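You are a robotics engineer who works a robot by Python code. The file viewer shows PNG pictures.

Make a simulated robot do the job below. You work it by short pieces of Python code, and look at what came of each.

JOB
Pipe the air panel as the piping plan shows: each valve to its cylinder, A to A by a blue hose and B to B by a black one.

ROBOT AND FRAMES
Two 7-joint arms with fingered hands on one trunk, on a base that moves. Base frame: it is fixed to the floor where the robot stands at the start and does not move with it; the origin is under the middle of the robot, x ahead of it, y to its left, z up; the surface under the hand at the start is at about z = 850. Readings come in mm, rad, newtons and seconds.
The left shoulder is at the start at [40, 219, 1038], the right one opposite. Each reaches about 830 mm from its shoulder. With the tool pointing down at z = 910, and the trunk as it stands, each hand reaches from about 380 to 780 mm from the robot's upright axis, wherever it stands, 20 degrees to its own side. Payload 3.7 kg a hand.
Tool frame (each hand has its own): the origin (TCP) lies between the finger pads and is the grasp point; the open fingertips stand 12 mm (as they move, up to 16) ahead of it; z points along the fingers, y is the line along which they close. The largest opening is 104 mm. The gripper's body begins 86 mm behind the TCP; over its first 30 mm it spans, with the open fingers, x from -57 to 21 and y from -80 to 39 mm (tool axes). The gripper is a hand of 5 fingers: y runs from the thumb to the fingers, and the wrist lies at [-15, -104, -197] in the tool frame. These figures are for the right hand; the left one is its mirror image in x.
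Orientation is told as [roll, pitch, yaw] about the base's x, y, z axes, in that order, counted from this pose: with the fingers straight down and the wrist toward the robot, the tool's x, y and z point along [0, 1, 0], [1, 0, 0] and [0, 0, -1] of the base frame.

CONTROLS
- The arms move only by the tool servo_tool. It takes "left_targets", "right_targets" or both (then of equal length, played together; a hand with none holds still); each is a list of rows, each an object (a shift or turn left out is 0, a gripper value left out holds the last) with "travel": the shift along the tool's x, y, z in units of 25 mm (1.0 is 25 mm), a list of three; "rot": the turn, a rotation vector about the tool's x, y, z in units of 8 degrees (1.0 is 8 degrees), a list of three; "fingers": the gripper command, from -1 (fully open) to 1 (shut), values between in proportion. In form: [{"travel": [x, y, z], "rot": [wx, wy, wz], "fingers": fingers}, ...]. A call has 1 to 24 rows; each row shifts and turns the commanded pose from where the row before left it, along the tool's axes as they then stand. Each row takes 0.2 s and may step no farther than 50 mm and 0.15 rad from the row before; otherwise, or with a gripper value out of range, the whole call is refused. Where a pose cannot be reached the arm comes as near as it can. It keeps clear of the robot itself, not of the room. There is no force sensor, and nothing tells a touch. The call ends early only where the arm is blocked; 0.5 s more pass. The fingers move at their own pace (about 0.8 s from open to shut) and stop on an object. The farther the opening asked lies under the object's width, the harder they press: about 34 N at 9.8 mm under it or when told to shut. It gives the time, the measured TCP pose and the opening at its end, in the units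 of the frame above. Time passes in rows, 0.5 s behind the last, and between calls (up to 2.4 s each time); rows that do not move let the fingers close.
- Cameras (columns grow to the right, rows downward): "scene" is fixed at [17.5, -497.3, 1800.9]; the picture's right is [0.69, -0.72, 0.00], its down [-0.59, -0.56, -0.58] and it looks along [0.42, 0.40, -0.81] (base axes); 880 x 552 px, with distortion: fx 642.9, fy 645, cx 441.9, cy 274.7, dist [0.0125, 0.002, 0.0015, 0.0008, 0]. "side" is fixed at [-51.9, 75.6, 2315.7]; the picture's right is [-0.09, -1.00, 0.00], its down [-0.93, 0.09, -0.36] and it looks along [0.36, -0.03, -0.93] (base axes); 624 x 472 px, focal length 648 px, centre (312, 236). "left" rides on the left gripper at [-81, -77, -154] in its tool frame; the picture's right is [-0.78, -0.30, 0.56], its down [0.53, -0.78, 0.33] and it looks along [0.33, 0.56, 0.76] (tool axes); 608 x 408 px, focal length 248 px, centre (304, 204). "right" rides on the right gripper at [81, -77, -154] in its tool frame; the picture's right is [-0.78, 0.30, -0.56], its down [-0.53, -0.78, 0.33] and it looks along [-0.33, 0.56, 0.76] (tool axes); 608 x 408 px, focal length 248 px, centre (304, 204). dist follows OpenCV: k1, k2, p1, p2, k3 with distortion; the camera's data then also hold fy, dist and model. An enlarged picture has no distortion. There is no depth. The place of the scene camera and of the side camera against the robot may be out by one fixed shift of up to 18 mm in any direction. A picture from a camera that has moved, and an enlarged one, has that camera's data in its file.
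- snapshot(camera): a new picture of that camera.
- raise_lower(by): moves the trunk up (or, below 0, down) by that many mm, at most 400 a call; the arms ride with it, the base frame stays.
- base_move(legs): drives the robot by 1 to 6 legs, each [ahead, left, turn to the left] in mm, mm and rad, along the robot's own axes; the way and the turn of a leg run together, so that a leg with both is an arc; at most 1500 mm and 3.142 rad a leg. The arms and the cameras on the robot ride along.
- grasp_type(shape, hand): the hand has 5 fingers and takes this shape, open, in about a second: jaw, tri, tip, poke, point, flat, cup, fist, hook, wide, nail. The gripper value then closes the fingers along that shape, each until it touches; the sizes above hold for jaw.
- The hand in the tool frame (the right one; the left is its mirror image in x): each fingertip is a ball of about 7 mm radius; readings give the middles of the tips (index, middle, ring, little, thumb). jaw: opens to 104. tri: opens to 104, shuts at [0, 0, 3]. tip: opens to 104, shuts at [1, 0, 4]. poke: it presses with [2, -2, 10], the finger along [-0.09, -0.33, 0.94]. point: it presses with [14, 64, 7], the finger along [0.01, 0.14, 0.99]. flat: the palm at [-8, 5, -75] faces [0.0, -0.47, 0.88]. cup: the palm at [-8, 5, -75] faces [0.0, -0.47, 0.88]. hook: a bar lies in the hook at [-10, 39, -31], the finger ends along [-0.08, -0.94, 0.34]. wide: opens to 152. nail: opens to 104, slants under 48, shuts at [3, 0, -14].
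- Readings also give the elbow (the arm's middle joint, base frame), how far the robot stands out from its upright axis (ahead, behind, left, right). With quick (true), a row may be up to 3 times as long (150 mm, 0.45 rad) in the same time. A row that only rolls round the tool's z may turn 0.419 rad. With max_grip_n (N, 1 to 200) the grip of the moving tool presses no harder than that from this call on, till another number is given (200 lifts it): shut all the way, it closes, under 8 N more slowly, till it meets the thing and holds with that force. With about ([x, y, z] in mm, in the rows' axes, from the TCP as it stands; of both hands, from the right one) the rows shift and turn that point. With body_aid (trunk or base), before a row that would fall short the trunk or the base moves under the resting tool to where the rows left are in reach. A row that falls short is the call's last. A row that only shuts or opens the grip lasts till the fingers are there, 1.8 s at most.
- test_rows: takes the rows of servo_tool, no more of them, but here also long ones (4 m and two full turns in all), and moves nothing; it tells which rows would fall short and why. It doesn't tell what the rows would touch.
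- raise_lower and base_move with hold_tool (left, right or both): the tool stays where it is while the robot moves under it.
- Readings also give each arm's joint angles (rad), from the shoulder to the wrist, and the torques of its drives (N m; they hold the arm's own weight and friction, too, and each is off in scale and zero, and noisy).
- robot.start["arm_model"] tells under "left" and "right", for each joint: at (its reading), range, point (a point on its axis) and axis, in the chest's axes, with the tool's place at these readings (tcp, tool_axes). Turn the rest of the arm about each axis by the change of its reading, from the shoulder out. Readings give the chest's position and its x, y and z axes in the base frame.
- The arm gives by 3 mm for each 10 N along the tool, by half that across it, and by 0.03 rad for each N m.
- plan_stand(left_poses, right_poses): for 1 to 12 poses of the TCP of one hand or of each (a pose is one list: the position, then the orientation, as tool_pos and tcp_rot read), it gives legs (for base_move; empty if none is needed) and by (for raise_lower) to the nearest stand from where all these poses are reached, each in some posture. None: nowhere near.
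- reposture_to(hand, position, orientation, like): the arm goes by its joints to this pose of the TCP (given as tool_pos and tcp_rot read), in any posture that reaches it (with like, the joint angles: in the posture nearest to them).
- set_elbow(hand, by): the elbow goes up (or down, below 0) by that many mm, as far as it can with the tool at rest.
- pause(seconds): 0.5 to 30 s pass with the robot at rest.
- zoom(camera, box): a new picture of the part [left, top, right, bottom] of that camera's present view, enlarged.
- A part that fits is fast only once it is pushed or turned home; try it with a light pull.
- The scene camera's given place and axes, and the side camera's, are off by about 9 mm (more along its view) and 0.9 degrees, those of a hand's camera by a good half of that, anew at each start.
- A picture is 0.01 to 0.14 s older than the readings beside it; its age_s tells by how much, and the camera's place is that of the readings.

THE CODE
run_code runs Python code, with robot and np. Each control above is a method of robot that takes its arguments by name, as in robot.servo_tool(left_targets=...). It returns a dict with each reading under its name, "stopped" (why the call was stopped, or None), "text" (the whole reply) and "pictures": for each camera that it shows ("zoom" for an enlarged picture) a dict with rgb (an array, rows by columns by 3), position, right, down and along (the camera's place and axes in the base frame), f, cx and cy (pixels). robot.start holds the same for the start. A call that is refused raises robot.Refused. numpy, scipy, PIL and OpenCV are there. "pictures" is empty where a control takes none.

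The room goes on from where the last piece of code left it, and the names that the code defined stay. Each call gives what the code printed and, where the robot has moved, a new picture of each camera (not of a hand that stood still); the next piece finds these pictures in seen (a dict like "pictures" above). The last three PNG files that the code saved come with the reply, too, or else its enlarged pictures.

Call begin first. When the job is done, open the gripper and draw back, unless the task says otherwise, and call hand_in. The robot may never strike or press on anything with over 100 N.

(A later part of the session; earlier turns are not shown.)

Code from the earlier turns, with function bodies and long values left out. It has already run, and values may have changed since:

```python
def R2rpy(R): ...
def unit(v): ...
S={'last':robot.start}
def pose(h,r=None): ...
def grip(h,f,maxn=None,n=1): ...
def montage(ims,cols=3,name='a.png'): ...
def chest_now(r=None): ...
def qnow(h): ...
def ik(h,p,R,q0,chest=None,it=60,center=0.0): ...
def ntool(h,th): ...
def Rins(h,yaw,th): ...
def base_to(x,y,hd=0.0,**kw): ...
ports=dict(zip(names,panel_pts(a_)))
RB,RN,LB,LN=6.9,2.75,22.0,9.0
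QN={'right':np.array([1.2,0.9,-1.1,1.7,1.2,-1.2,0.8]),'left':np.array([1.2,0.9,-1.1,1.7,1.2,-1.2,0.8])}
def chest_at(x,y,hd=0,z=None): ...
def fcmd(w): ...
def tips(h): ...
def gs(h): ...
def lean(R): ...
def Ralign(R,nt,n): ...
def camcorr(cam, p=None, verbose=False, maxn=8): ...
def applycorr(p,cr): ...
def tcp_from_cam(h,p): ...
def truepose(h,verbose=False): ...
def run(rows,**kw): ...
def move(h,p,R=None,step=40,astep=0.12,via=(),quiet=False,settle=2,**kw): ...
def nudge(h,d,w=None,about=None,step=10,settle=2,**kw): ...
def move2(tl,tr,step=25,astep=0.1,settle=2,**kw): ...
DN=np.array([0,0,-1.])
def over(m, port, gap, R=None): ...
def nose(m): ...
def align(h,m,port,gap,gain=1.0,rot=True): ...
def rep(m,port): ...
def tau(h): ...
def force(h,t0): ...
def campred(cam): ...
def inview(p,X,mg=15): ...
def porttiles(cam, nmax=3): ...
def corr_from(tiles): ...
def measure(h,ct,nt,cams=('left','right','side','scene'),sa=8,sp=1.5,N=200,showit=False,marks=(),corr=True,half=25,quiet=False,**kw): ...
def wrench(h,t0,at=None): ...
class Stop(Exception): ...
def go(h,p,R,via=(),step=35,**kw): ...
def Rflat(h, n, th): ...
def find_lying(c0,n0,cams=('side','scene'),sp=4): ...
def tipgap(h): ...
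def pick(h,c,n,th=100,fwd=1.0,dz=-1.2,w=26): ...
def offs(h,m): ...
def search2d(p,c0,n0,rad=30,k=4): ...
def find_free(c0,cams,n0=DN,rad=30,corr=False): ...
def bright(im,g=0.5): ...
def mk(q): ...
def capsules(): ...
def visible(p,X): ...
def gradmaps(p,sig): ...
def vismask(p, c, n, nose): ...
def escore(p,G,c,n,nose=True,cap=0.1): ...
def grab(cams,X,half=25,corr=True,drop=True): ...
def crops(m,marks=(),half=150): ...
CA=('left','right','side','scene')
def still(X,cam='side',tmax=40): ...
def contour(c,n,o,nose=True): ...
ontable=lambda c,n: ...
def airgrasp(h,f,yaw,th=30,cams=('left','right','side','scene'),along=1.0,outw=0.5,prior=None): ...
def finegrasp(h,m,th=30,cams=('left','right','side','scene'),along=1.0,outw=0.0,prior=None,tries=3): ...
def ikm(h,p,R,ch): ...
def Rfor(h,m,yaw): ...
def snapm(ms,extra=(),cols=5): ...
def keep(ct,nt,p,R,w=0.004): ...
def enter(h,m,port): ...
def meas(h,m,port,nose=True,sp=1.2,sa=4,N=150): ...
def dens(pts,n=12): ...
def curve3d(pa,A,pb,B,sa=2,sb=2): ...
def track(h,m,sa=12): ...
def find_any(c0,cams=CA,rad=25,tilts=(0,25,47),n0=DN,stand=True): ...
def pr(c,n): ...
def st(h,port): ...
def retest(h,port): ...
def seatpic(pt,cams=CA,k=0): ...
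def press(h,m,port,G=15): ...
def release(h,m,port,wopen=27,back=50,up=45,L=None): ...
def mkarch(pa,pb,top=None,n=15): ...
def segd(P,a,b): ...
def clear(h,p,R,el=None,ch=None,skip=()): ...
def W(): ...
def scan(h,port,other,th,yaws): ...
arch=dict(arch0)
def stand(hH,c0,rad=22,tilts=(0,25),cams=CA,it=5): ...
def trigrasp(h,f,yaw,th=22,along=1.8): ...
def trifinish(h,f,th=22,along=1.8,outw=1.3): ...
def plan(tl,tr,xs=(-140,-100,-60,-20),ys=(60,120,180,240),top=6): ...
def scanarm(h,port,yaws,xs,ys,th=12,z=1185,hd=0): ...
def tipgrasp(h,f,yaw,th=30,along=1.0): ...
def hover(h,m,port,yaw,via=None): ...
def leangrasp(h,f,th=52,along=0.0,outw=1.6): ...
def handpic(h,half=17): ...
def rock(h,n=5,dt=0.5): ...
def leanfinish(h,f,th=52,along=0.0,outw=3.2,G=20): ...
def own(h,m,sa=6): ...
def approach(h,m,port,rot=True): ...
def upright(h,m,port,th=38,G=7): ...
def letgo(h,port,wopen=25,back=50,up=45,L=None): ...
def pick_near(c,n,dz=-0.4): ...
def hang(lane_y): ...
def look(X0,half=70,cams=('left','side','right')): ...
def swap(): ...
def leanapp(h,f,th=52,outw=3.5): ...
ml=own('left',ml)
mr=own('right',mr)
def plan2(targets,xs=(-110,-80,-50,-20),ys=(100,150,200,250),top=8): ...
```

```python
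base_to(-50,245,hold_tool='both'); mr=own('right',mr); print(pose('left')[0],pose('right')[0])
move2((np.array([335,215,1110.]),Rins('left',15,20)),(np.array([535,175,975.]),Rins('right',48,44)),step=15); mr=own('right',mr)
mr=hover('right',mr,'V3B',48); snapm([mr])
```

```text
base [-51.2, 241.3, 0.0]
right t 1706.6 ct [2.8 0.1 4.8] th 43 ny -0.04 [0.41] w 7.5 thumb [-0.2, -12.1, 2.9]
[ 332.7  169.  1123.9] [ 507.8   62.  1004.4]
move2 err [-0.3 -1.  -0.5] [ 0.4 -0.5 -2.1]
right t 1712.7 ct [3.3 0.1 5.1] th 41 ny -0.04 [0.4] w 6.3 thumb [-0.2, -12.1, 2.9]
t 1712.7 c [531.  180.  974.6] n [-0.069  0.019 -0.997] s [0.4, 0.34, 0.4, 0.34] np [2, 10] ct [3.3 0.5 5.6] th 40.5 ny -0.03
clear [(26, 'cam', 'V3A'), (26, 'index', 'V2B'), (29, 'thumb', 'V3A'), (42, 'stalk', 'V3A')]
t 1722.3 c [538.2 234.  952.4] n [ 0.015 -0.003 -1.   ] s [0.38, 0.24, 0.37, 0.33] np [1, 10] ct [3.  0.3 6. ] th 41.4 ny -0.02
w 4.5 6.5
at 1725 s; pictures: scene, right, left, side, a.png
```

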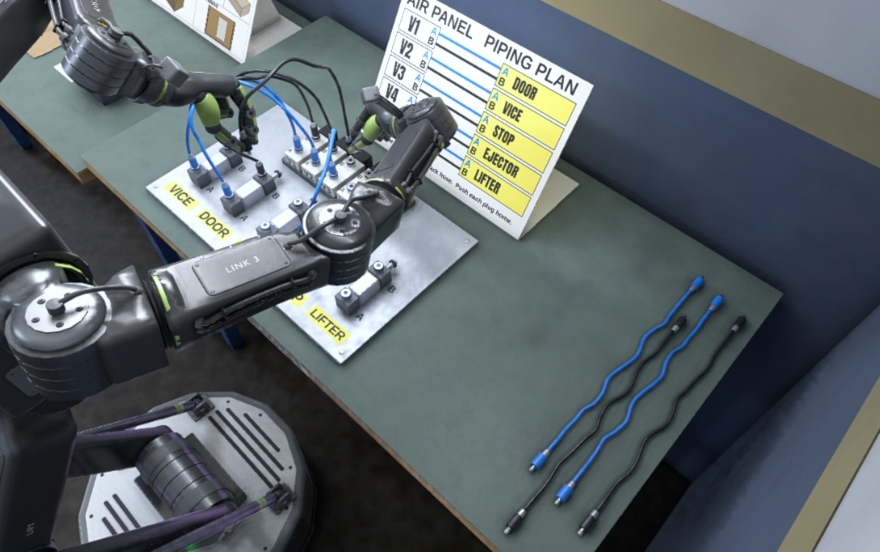

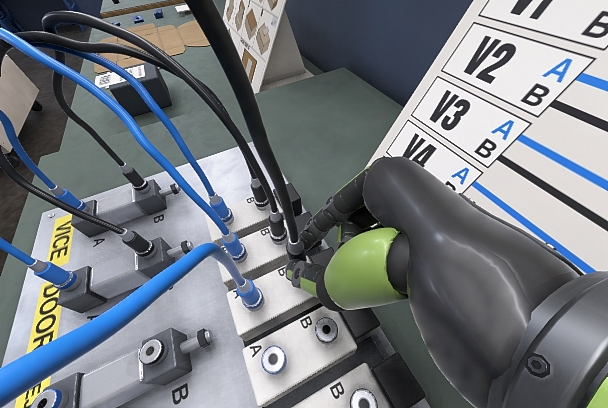

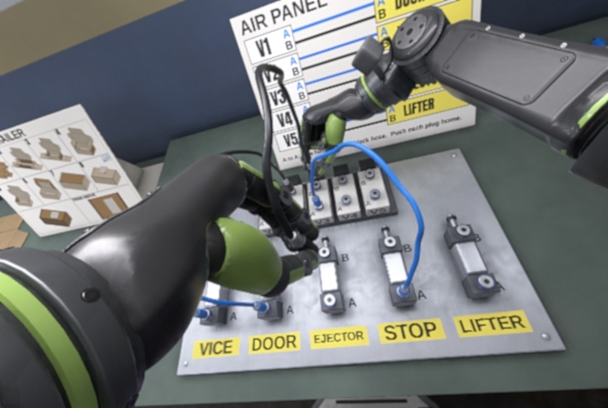

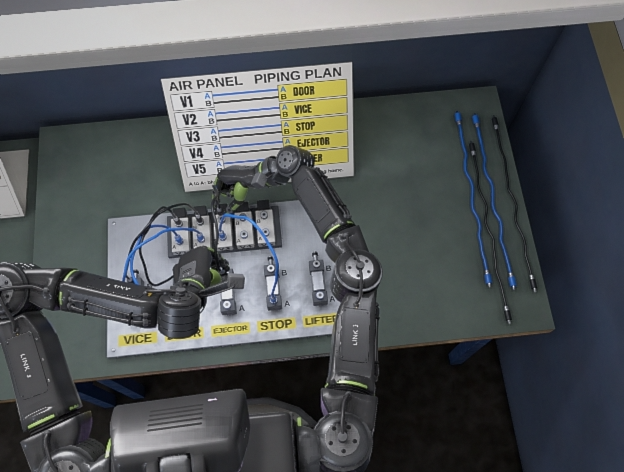

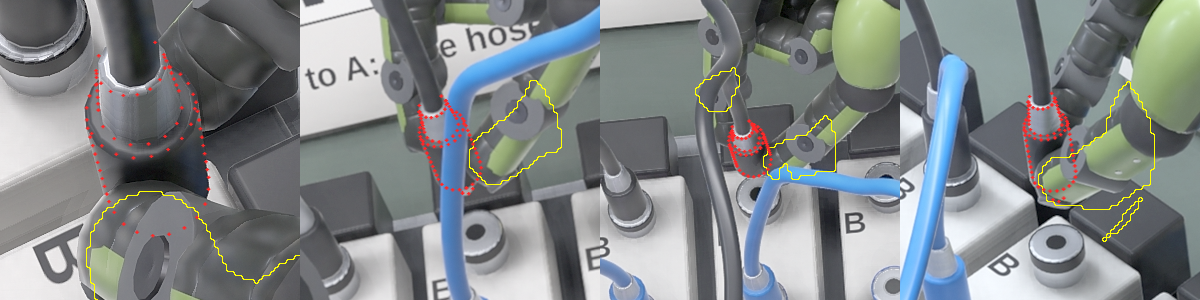

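```python
nudge('left',np.array([0,-55,8.]),step=14)
mr=approach('right',mr,'V3B',rot=False); c1=crops(mr)
mr=enter('right',mr,'V3B'); montage(c1+crops(mr),4); W()
```

```text
nose [-0.9  1.5  9.7] tilt 2.5 th 40 ct [ 4.3 -0.1  4. ] s [0.36, 0.19, 0.37, 0.34] hz 29.9
 nose [-0.1 -0.   0.9] tilt 1.9 th 42 ct [ 4.  -0.5  6.1] s [0.35, 0.24, 0.34, 0.37] hz 23.0
 nose [ 0.4 -0.3 -1.9] tilt 1.4 th 41 ct [ 5.5 -0.1  6.7] s [0.31, 0.26, 0.38, 0.36] hz 19.6
  F [-0.5  0.3 -3. ]
 nose [ 0.1 -0.2 -2.6] tilt 1.1 th 41 ct [ 5.9 -0.3  6.4] s [0.32, 0.25, 0.38, 0.38] hz 18.4
  F [-0.6  1.1 -5.3]
w 4.5 6.5
at 1752 s; pictures: scene, right, left, side, a.png
```

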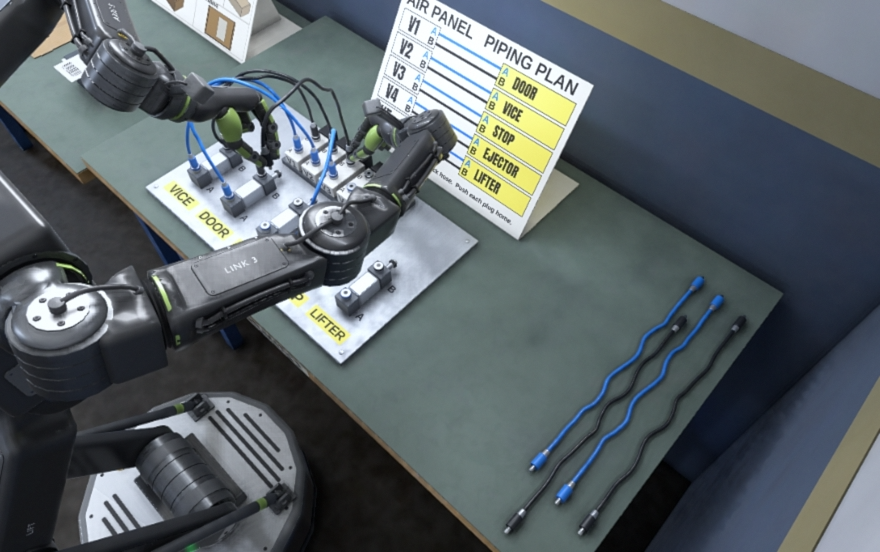

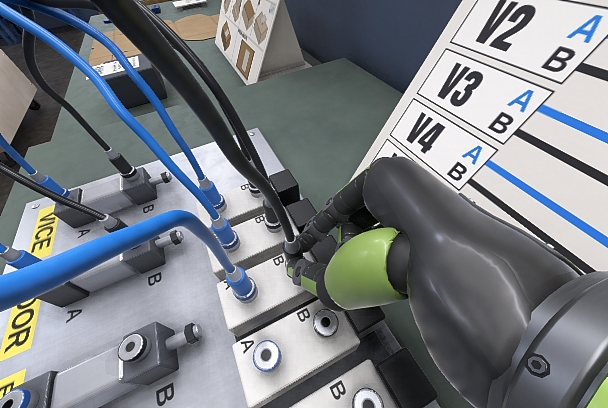

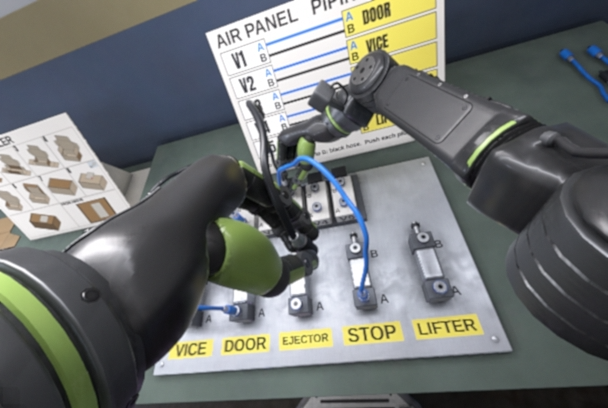

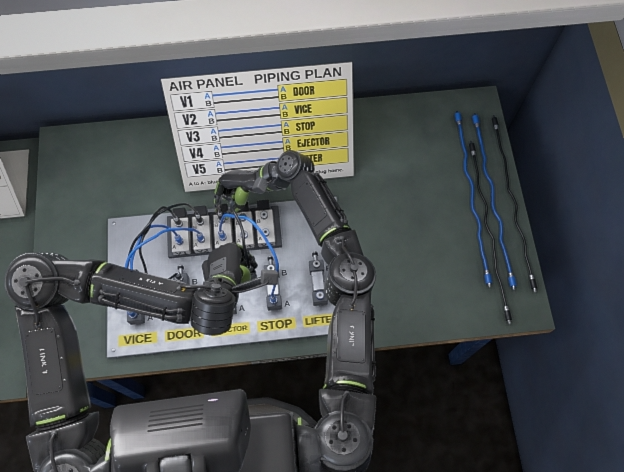

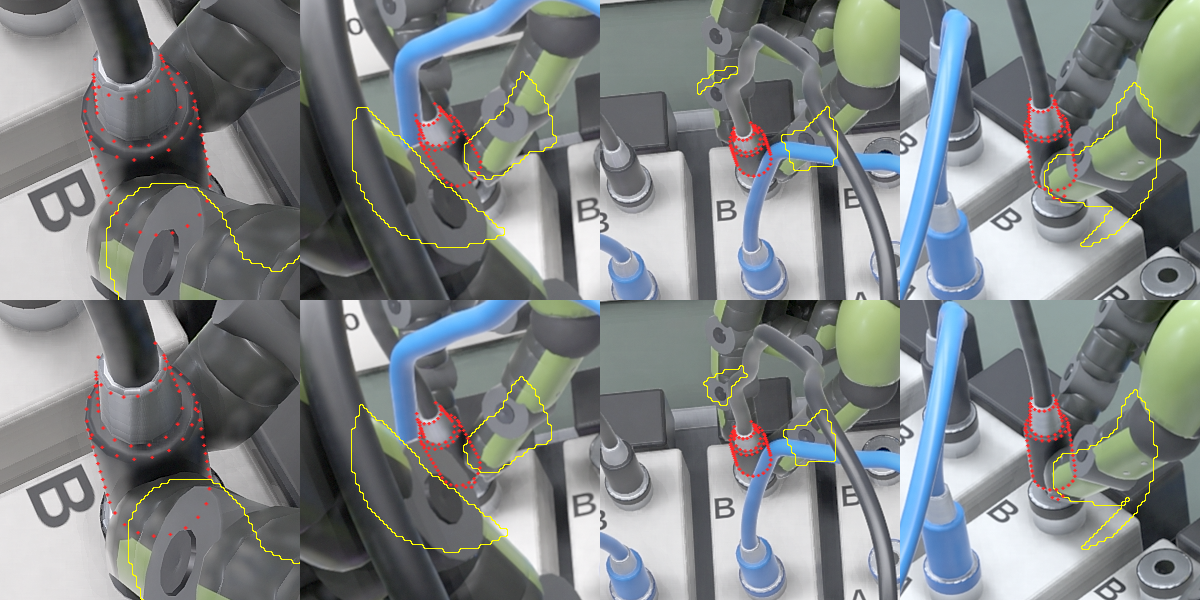

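```python
gs('right'); offs('right',mr)
try:
    mr=press('right',mr,'V3B',G=13)
finally:
    gs('right'); montage(crops(S['m']),4)
```

```text
w 6.5 tips [1.1, 8.5, 3.1] [-0.7, -9.6, 3.3] pos [544.0, 229.9, 930.3]
   plug vs pinch: along -1.3 outward 6.4 gap 18.2 w 6.5
 nose [-0.  -0.3 -4.4] tilt 1.2 th 40 ct [ 6.8 -0.3  4.7] s [0.33, 0.22, 0.38, 0.39] hz 14.7
  F [ -1.5   2.8 -11.4] w 6.6
 nose [ 0.  0. -5.] tilt 5.4 th 46 ct [16.1 -1.3  2.2] s [0.4, 0.19, 0.36, 0.43] hz 6.1
  F [-4.1  4.  -4.5] w 0.0
 nose [ 0.3  0.1 -4.8] tilt 5.1 th 45 ct [17.8 -1.2  1.8] s [0.41, 0.17, 0.37, 0.45] hz 4.9
  F [-3.9  5.7 -8.4] w 0.0
 nose [ 0.2 -0.1 -5. ] tilt 4.6 th 45 ct [17.7 -3.9 -0.9] s [0.2, 0.18, 0.37, 0.44] hz 2.8
  F [-8.2  0.5 -8.2] w 0.0
 nose [-0.3 -0.1 -4. ] tilt 4.7 th 44 ct [19.7 -5.3 -1.7] s [0.42, 0.18, 0.36, 0.4] hz 2.1
  F [ -7.4  -0.6 -13.1] w 0.0
 nose [-0.3 -0.2 -3.8] tilt 4.6 th 44 ct [20.4 -5.5 -1.9] s [0.41, 0.18, 0.37, 0.41] hz 1.8
  F [ -5.6  -0.6 -15.8] w 0.0
w 0.0 tips [2.1, 0.8, 2.9] [-3.4, 0.5, 0.1] pos [550.4, 230.9, 913.5]
Traceback (most recent call last):
  File "code210", line 3, in <module>
    mr=press('right',mr,'V3B',G=13)
  File "code131", line 9, in press
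    if m['e'][2]>-7.6: snapm([m]); raise Stop('not home')
                                   ^^^^^^^^^^^^^^^^^^^^^^
Stop: not home
at 1767 s; pictures: scene, right, side, a.png
```

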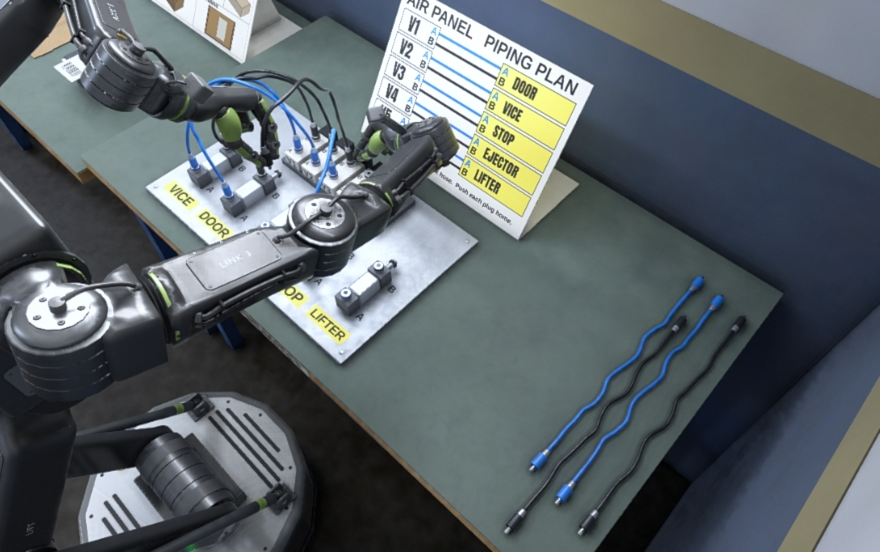

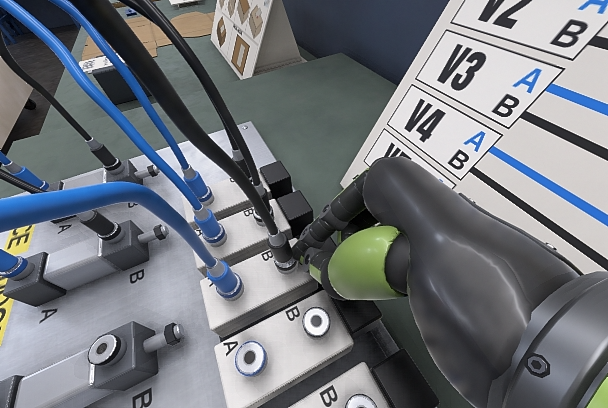

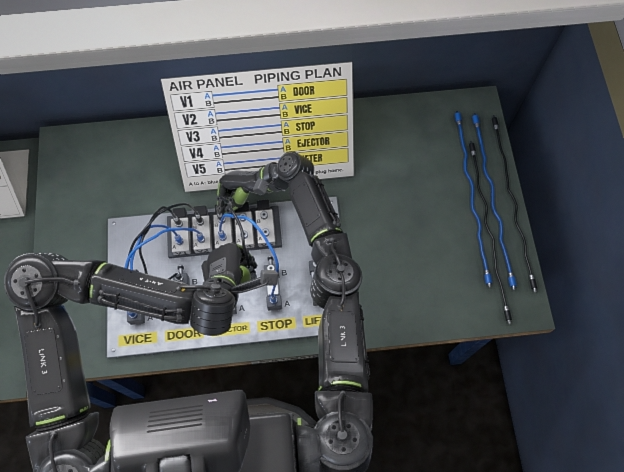

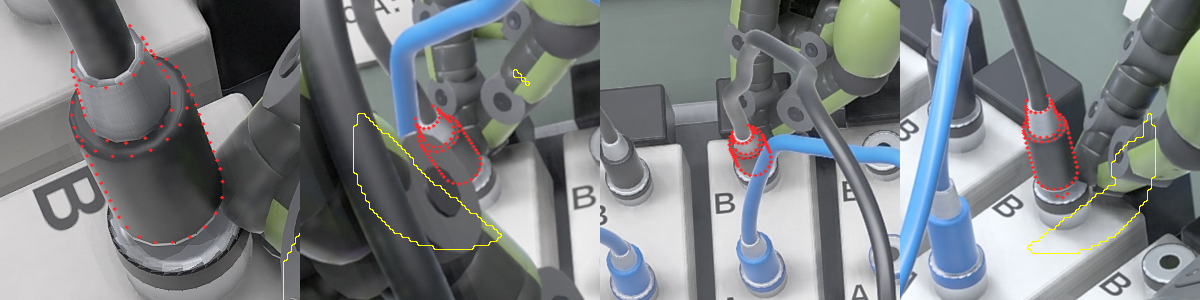

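```python
p,R=pose('right'); L=lean(R)
nudge('right',L*2+[0,0,12.],step=4); nudge('right',L*6+[0,0,8.],step=4)
grip('right',fcmd(24),maxn=5)
p,R=pose('right'); print(p, force('right',S['t0right']).round(1))
c0=ports['V3B']+[0,0,LB/2+4.5]
mr=dict(ct=R.T@(c0-p),nt=R.T@DN); mr=meas('right',mr,'V3B',nose=False,sa=6); print(mr['c'],mr['n']); snapm([mr])
```

```text
[552.4 225.6 924.4] [-0.6  0.2 -0.5]
 nose [ 0.3 -0.2 -4.7] tilt 4.6 th 44 ct [16.7 -2.9 10.2] s [0.42, 0.22, 0.38, 0.49] hz 12.3
[535.624 236.254 927.425] [ 0.08  -0.011 -0.997]
at 1772 s; pictures: scene, right, side, a.png
```

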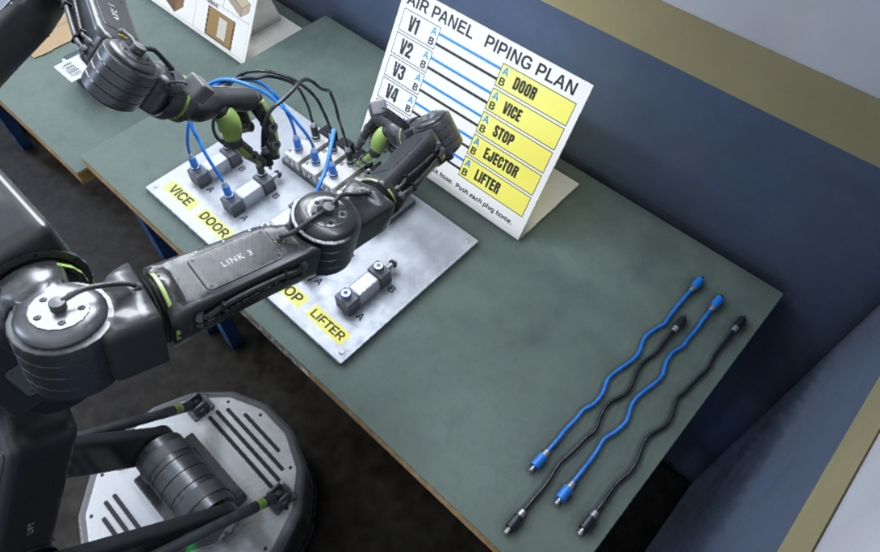

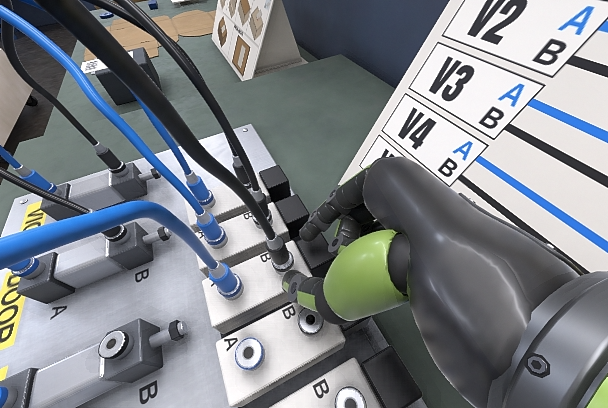

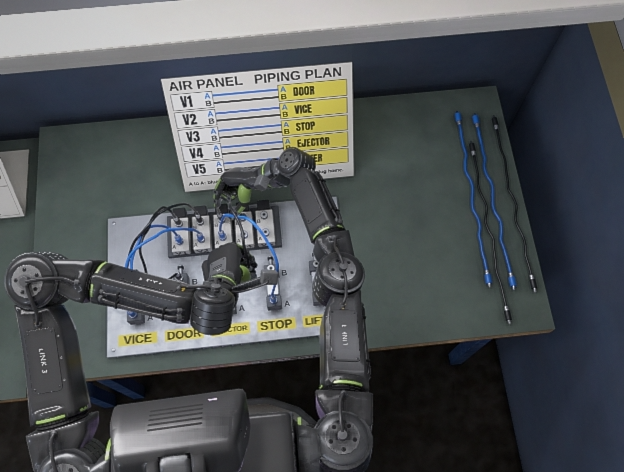

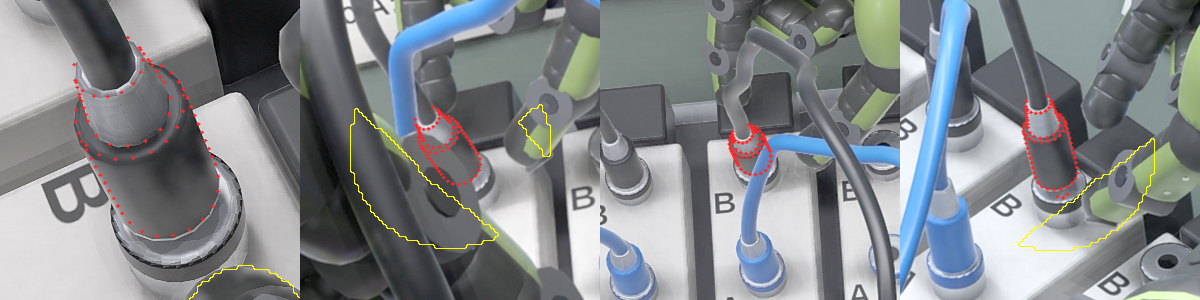

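```python
def press(h,m,port,G=15,steps=(6,5,4,3,3,2)):
    t0=S['t0'+h]; grip(h,1,maxn=G)
    for d in steps:
        lat=np.clip((m['n'][:2]*18)*0.8,-2,2)
        nudge(h,np.array([lat[0],lat[1],-d]),step=3); w=S['last'][h+'_grip_width']
        if w<2: nudge(h,np.array([0,0,d+3.]),step=4); S['m']=m; raise Stop('grip lost')
        m=meas(h,m,port,nose=False); F=force(h,t0); print('  F',F.round(1),'w',S['last'][h+'_grip_width'])
        if h=='right': offs(h,m)
        if m['e'][2]<-8.0 and F[2]<-16: break
        if F[2]<-21: break
    m['F']=F; S['m']=m
    if m['e'][2]>-7.6: snapm([m]); raise Stop('not home')
    return m
def regrip(h,m,port,yaw,th=34,along=1.5,outw=0.8):
    nt=ntool(h,th); out=unit(np.cross([0,1,0],nt))*(1 if h=='right' else -1); tg=np.array([0.5,-0.3,3.4])+along*nt+outw*out
    R=Rins(h,yaw,th); c=m['c']; pp=c-R@tg
    go(h,pp,R,via=[(pp+lean(R)*14+[0,0,4],R)],step=6)
    for k in range(3):
        p,R=pose(h); m=dict(ct=R.T@(c-p),nt=R.T@m['n']); m=meas(h,m,port,nose=False); c=m['c']; d=m['ct']-tg
        if np.linalg.norm(d)<1.1 or k==2: break
        nudge(h,m['R']@d*0.9,settle=3)
    grip(h,1,maxn=5); grip(h,1,maxn=9); gs(h); m=meas(h,m,port,nose=False); offs(h,m); S['t0'+h]=tau(h); return m
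mr=regrip('right',mr,'V3B',48); snapm([mr])
```

```text
nose [-0.7  0.1 -3.9] tilt 4.0 th 37 ct [ 2.6 -0.5  5.8] s [0.42, 0.19, 0.36, 0.39] hz 19.3
 nose [-0.3 -0.8 -4.7] tilt 4.0 th 38 ct [0.2 0.4 5.4] s [0.44, 0.19, 0.37, 0.41] hz 19.6
w 7.8 tips [0.5, 9.9, 3.4] [-0.7, -13.1, 3.2] pos [537.8, 234.3, 932.6]
 nose [-0.9 -0.1 -4.7] tilt 3.4 th 36 ct [ 0.6 -0.5  5.5] s [0.42, 0.17, 0.35, 0.35] hz 19.4
   plug vs pinch: along 1.4 outward 1.9 gap 23.0 w 7.8
at 1777 s; pictures: scene, right, side, a.png
```

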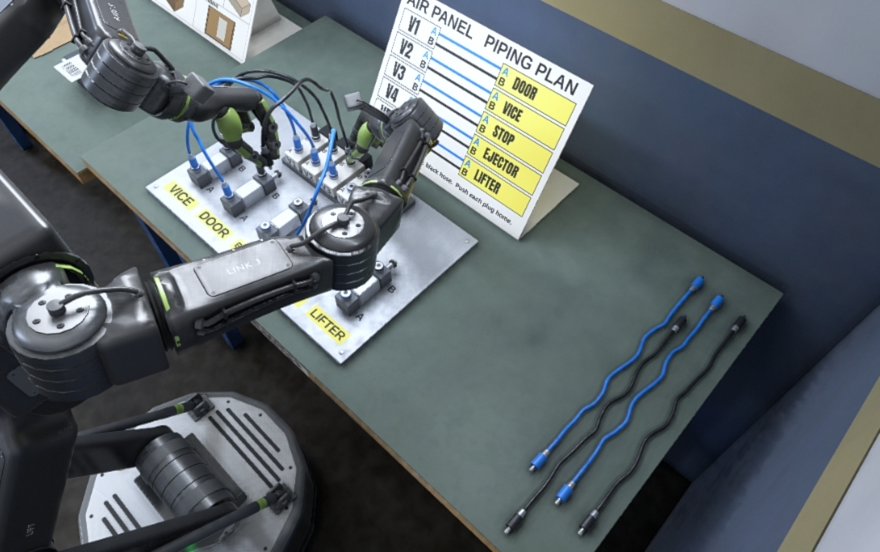

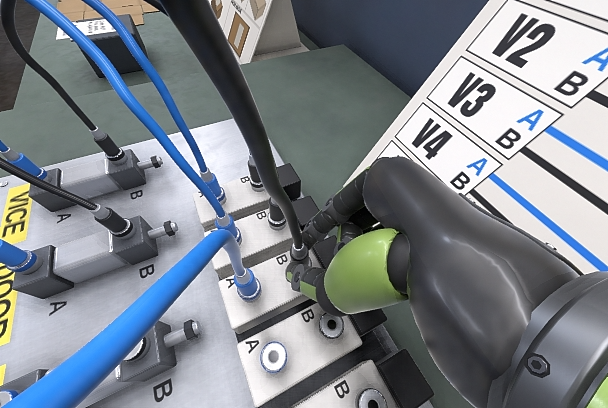

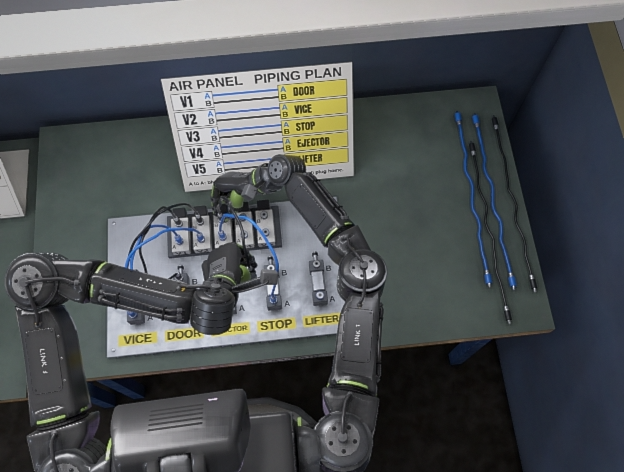

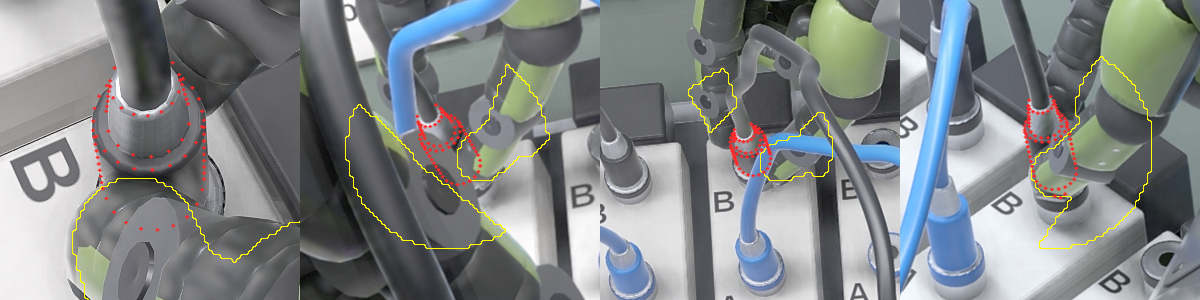

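```python
try:
    mr=press('right',mr,'V3B',G=18,steps=(5,5,4,3,3,2))
finally:
    gs('right'); montage(crops(S['m']),4)
```

```text
nose [-0.3  0.3 -3. ] tilt 2.8 th 37 ct [ 1.6 -1.1  3.3] s [0.4, 0.13, 0.35, 0.32] hz 18.8
  F [ 2.1  0.2 -6.1] w 6.2
   plug vs pinch: along -0.6 outward -0.0 gap 23.0 w 6.2
 nose [ 0.4  0.6 -4.4] tilt 4.3 th 39 ct [ 1.6 -1.   4.1] s [0.35, 0.16, 0.34, 0.34] hz 18.0
  F [  0.4  -0.6 -12.3] w 6.0
   plug vs pinch: along 0.6 outward 0.6 gap 22.7 w 6.0
 nose [ 0.   0.8 -8.1] tilt 1.7 th 36 ct [ 2.4 -0.2  4.4] s [0.36, 0.17, 0.34, 0.35] hz 14.3
  F [  1.3   0.3 -12.6] w 5.9
   plug vs pinch: along 0.6 outward 0.2 gap 23.5 w 5.9
 nose [-0.8  0.5 -8.5] tilt 1.0 th 35 ct [ 3.3 -0.6  2.8] s [0.37, 0.18, 0.33, 0.35] hz 11.9
  F [  0.5  -0.1 -16.4] w 6.0
   plug vs pinch: along -1.3 outward 0.1 gap 23.5 w 6.0
w 6.0 tips [1.0, 10.3, 5.0] [4.1, -12.9, 2.6] pos [541.1, 234.1, 924.5]
at 1782 s; pictures: scene, right, side, a.png
```

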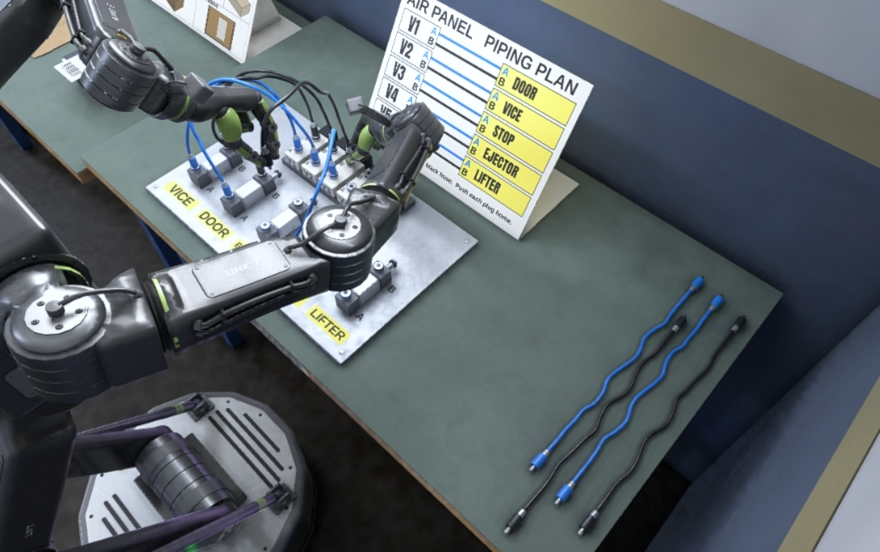

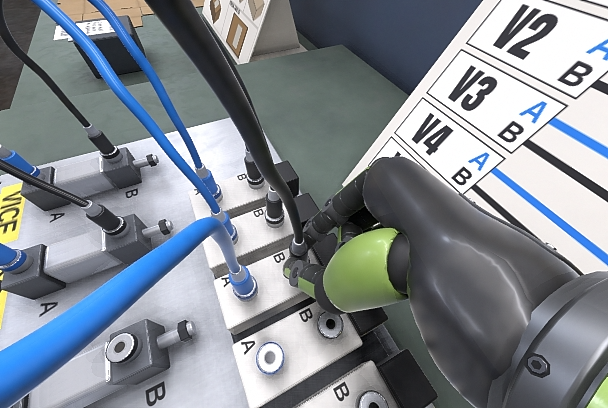

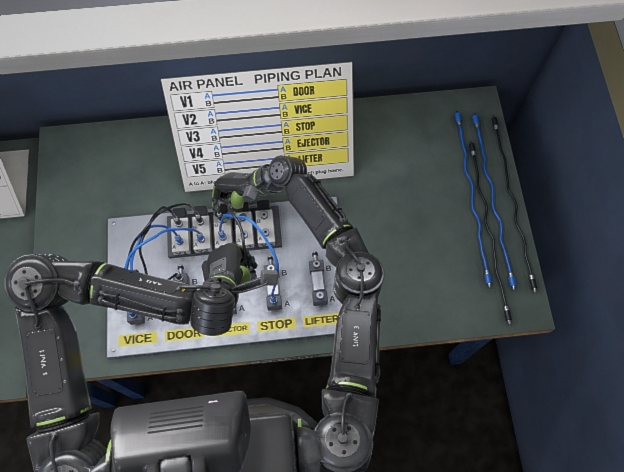

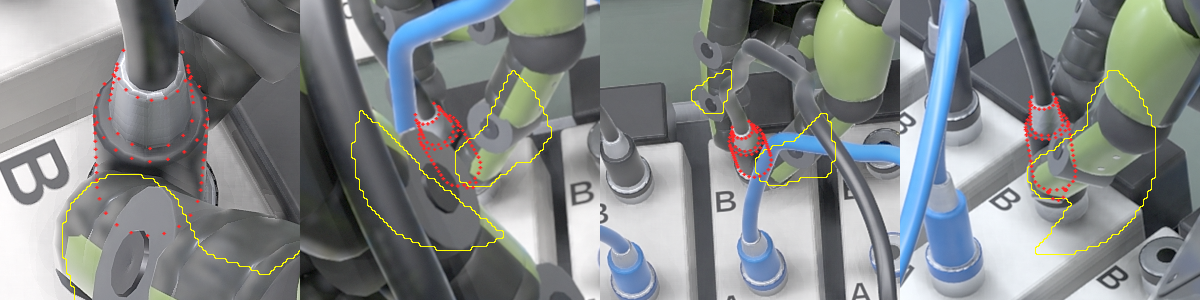

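```python
nudge('right',np.array([0,0,-3.]),step=3); mr=meas('right',mr,'V3B',nose=False); print(force('right',S['t0right']).round(1),LN,LB)
letgo('right','V3B')
montage(seatpic('V3B'),4); ml=own('left',ml)
```

```text
nose [-0.1  0.2 -8.8] tilt 0.2 th 34 ct [ 3.5 -1.3  2.7] s [0.38, 0.2, 0.34, 0.36] hz 11.4
[  2.4   0.5 -20.4] 9.0 22.0
rest [ 0.5 -2.6 -3.9]
V3B seat [-1.  -0.4  1.6] [-0.001 -0.014 -1.   ] 0.34 [('left', 7), ('right', 0), ('side', None)]
left t 1786.8 ct [-0.5  0.6  4.6] th 11 ny -0.14 [0.43] w 4.4 thumb [0.1, -10.8, 3.2]
at 1787 s; pictures: scene, right, side, a.png
```

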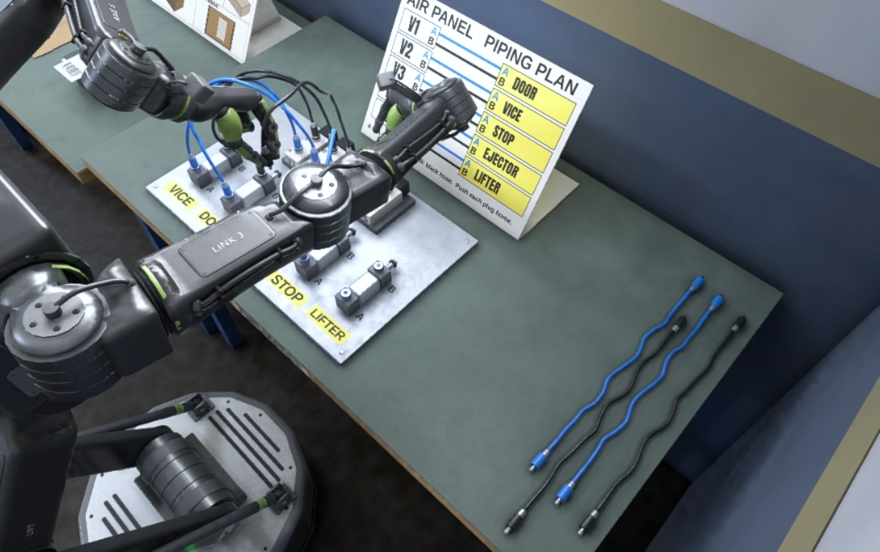

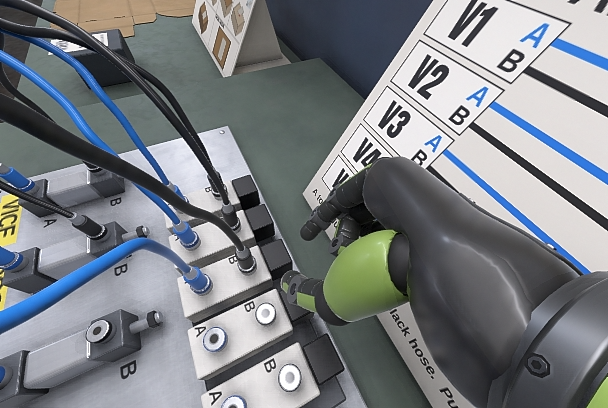

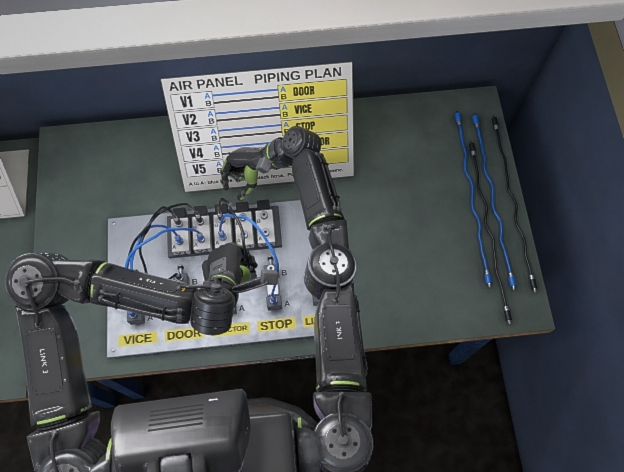

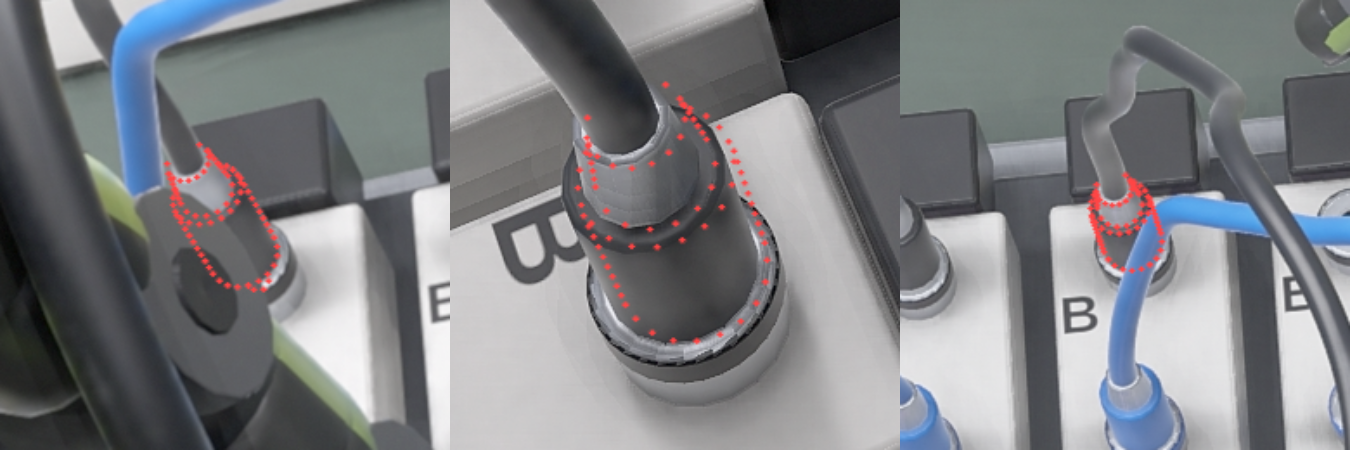

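```python
go('right',np.array([545,130,990.]),Rins('right',50,40),step=20)
ims=seatpic('V3B')
go('right',np.array([470,-20,1000.]),Rins('right',55,35),step=25)
ims+=seatpic('V3B'); montage(ims,4)
```

```text
V3B seat [ 0.  -0.1 -0.2] [-0.    -0.002 -1.   ] 0.4 [('left', 7), ('right', 3), ('side', None), ('scene', None)]
V3B seat [ 0.   0.  -0.5] [-0.     0.002 -1.   ] 0.41 [('left', 7), ('right', 6), ('side', None), ('scene', None)]
at 1791 s; pictures: scene, right, side, a.png
```

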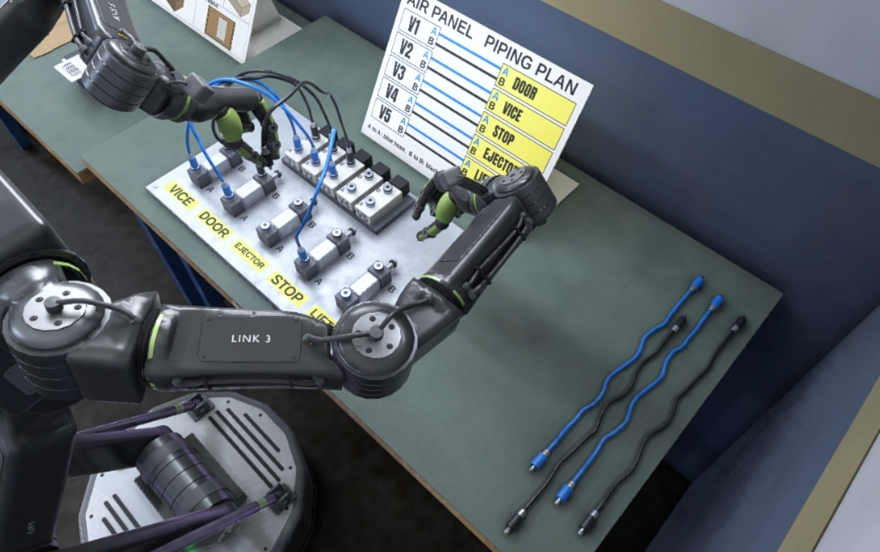

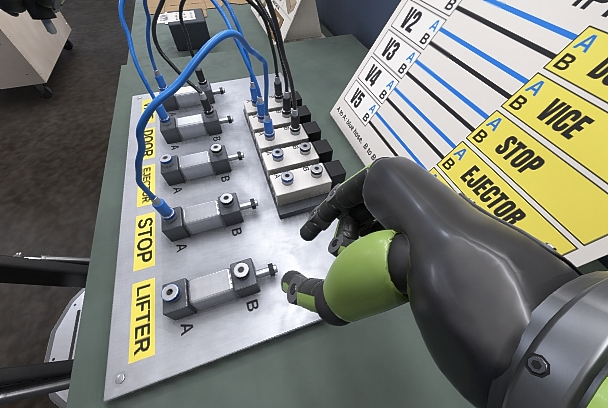

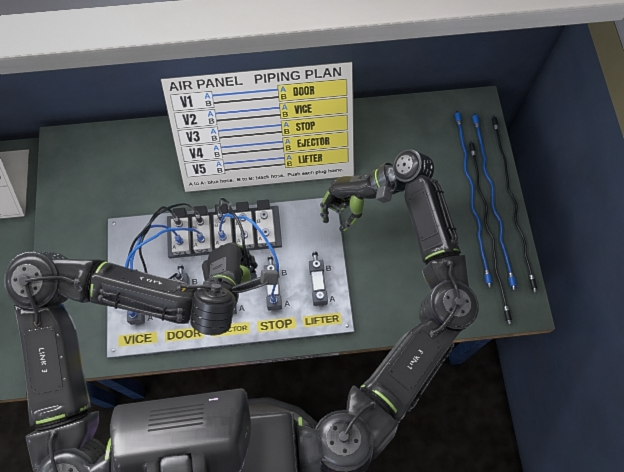

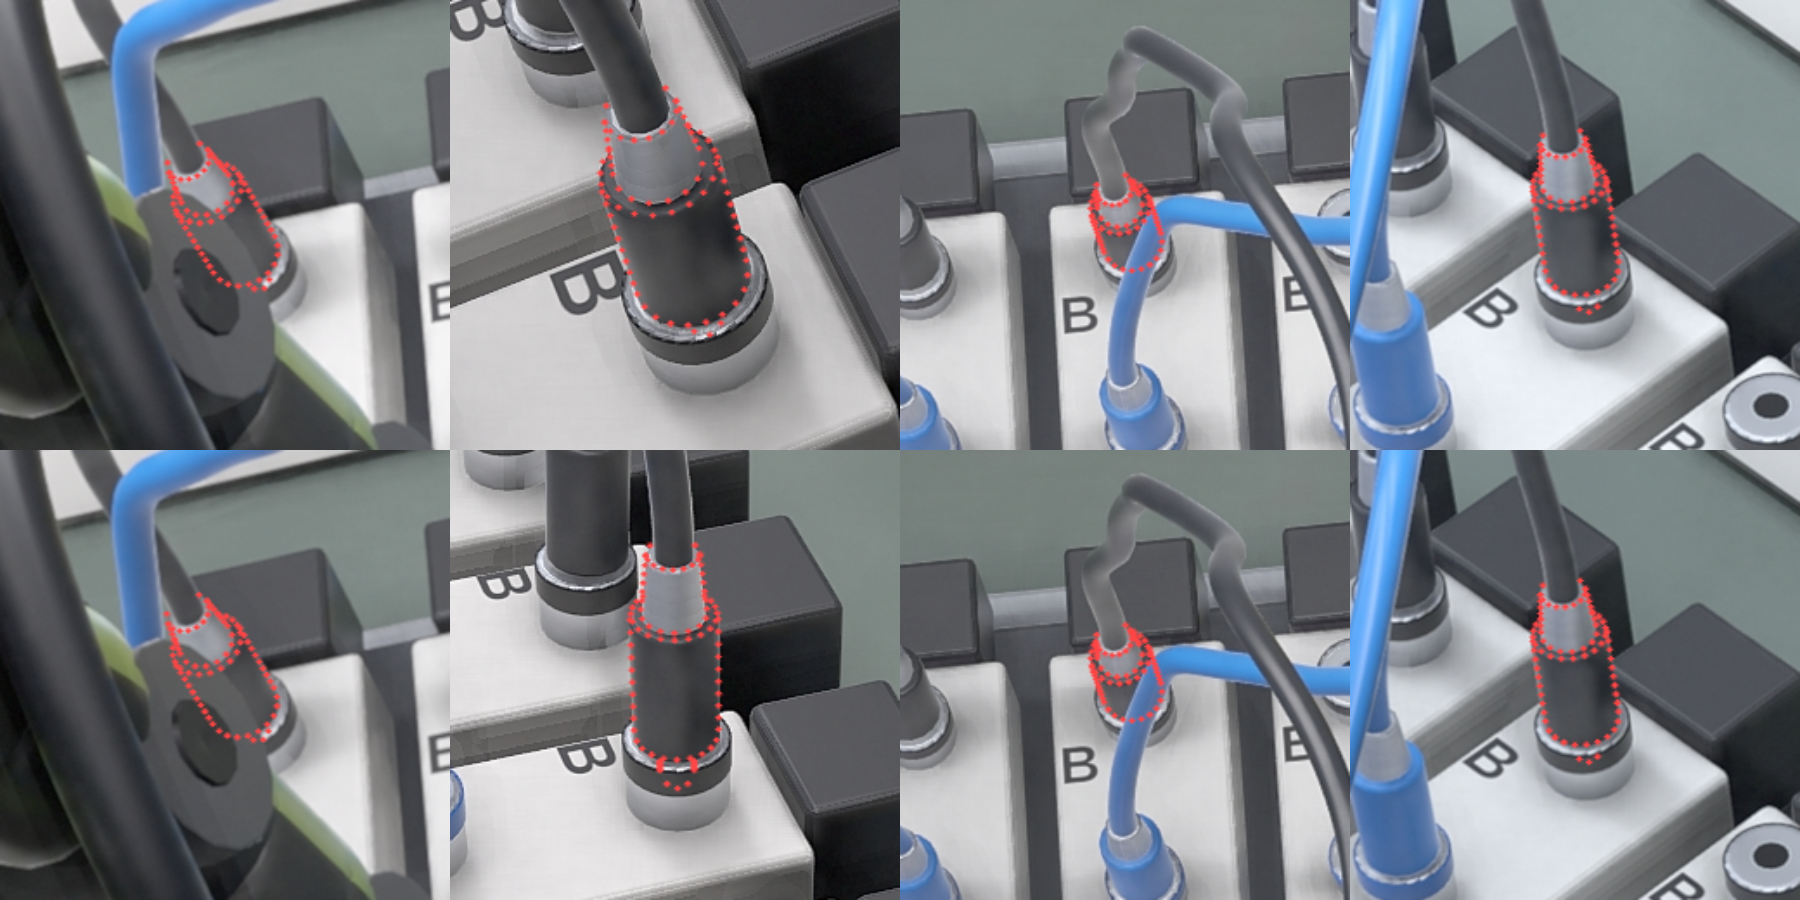

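```python
ml=measure('left',ml['ct'],ml['nt'],cams=CA,sp=1.5,sa=6,N=300)
print(arch['V3A'][::max(1,len(arch['V3A'])//12)].round())
for yaw in (-20,-10,0,10,20):
    R=Rfor('left',ml,yaw)
    for dz in (42,10):
        p=ports['STOPB']+[0,0,dz]-R@ml['ct']; q,e,m,el=ik('left',p,R,qnow('left'),chest_now(),it=40,center=0.05); print(yaw,dz,round(m,2),round(e,1),clear('left',p,R))
print(np.degrees(R2rpy(R)))
```

```text
t 1791.0 c [ 335.6  159.1 1114.2] n [-0.064 -0.163 -0.985] s [0.43, 0.27, 0.45] np [7, 0] ct [-0.9  0.1  4. ] th 11.6 ny -0.10
[[ 326.  124.  929.]
 [ 322.  121.  969.]
 [ 338.  115.  993.]
 [ 357.  110. 1021.]
 [ 387.  115. 1041.]
 [ 432.  131. 1063.]
 [ 443.  143. 1080.]
 [ 470.  165. 1073.]
 [ 488.  196. 1045.]
 [ 491.  223. 1002.]
 [ 486.  230.  960.]
 [ 488.  235.  925.]]
-20 42 0.65 0.0 ([(6, 'knuck', 'V3A'), (16, 'palm', 'V3A'), (24, 'fore', 'V1A'), (26, 'thumbbase', 'V3A')], array([ 300.,  517., 1145.]))
-20 10 0.64 0.0 ([(11, 'fore', 'V1A'), (20, 'palm', 'V3A'), (29, 'fore', 'V2A'), (32, 'thumbbase', 'V3A')], array([ 296.,  516., 1123.]))
-10 42 0.59 0.0 ([(7, 'knuck', 'V3A'), (16, 'palm', 'V3A'), (18, 'thumbbase', 'V3A'), (25, 'thumb', 'V3A')], array([ 304.,  499., 1147.]))
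-10 10 0.59 0.0 ([(17, 'fore', 'V1A'), (18, 'palm', 'V3A'), (24, 'thumbbase', 'V3A'), (30, 'wrist', 'V3A')], array([ 299.,  498., 1123.]))
0 42 0.52 0.0 ([(8, 'knuck', 'V3A'), (9, 'thumbbase', 'V3A'), (14, 'palm', 'V3A'), (16, 'thumb', 'V3A')], array([ 306.,  477., 1153.]))
0 10 0.52 0.0 ([(14, 'palm', 'V3A'), (17, 'thumbbase', 'V3A'), (21, 'fore', 'V1A'), (22, 'wrist', 'V3A')], array([ 302.,  477., 1127.]))
10 42 0.43 0.0 ([(2, 'thumbbase', 'V3A'), (9, 'thumb', 'V3A'), (10, 'knuck', 'V3A'), (12, 'palm', 'V3A')], array([ 308.,  453., 1160.]))
10 10 0.44 0.0 ([(9, 'palm', 'V3A'), (10, 'thumbbase', 'V3A'), (13, 'wrist', 'V3A'), (21, 'thumb', 'V3A')], array([ 304.,  453., 1133.]))
20 42 0.32 0.0 ([(-4, 'thumbbase', 'V3A'), (4, 'thumb', 'V3A'), (9, 'palm', 'V3A'), (11, 'knuck', 'V3A')], array([ 307.,  428., 1169.]))
20 10 0.33 0.0 ([(4, 'palm', 'V3A'), (4, 'thumbbase', 'V3A'), (4, 'wrist', 'V3A'), (19, 'thumb', 'V3A')], array([ 303.,  428., 1140.]))
[-11.608  -5.879  20.   ]
at 1791 s; pictures: 4050_zoom.png, 4051_zoom.png, 4052_zoom.png
```

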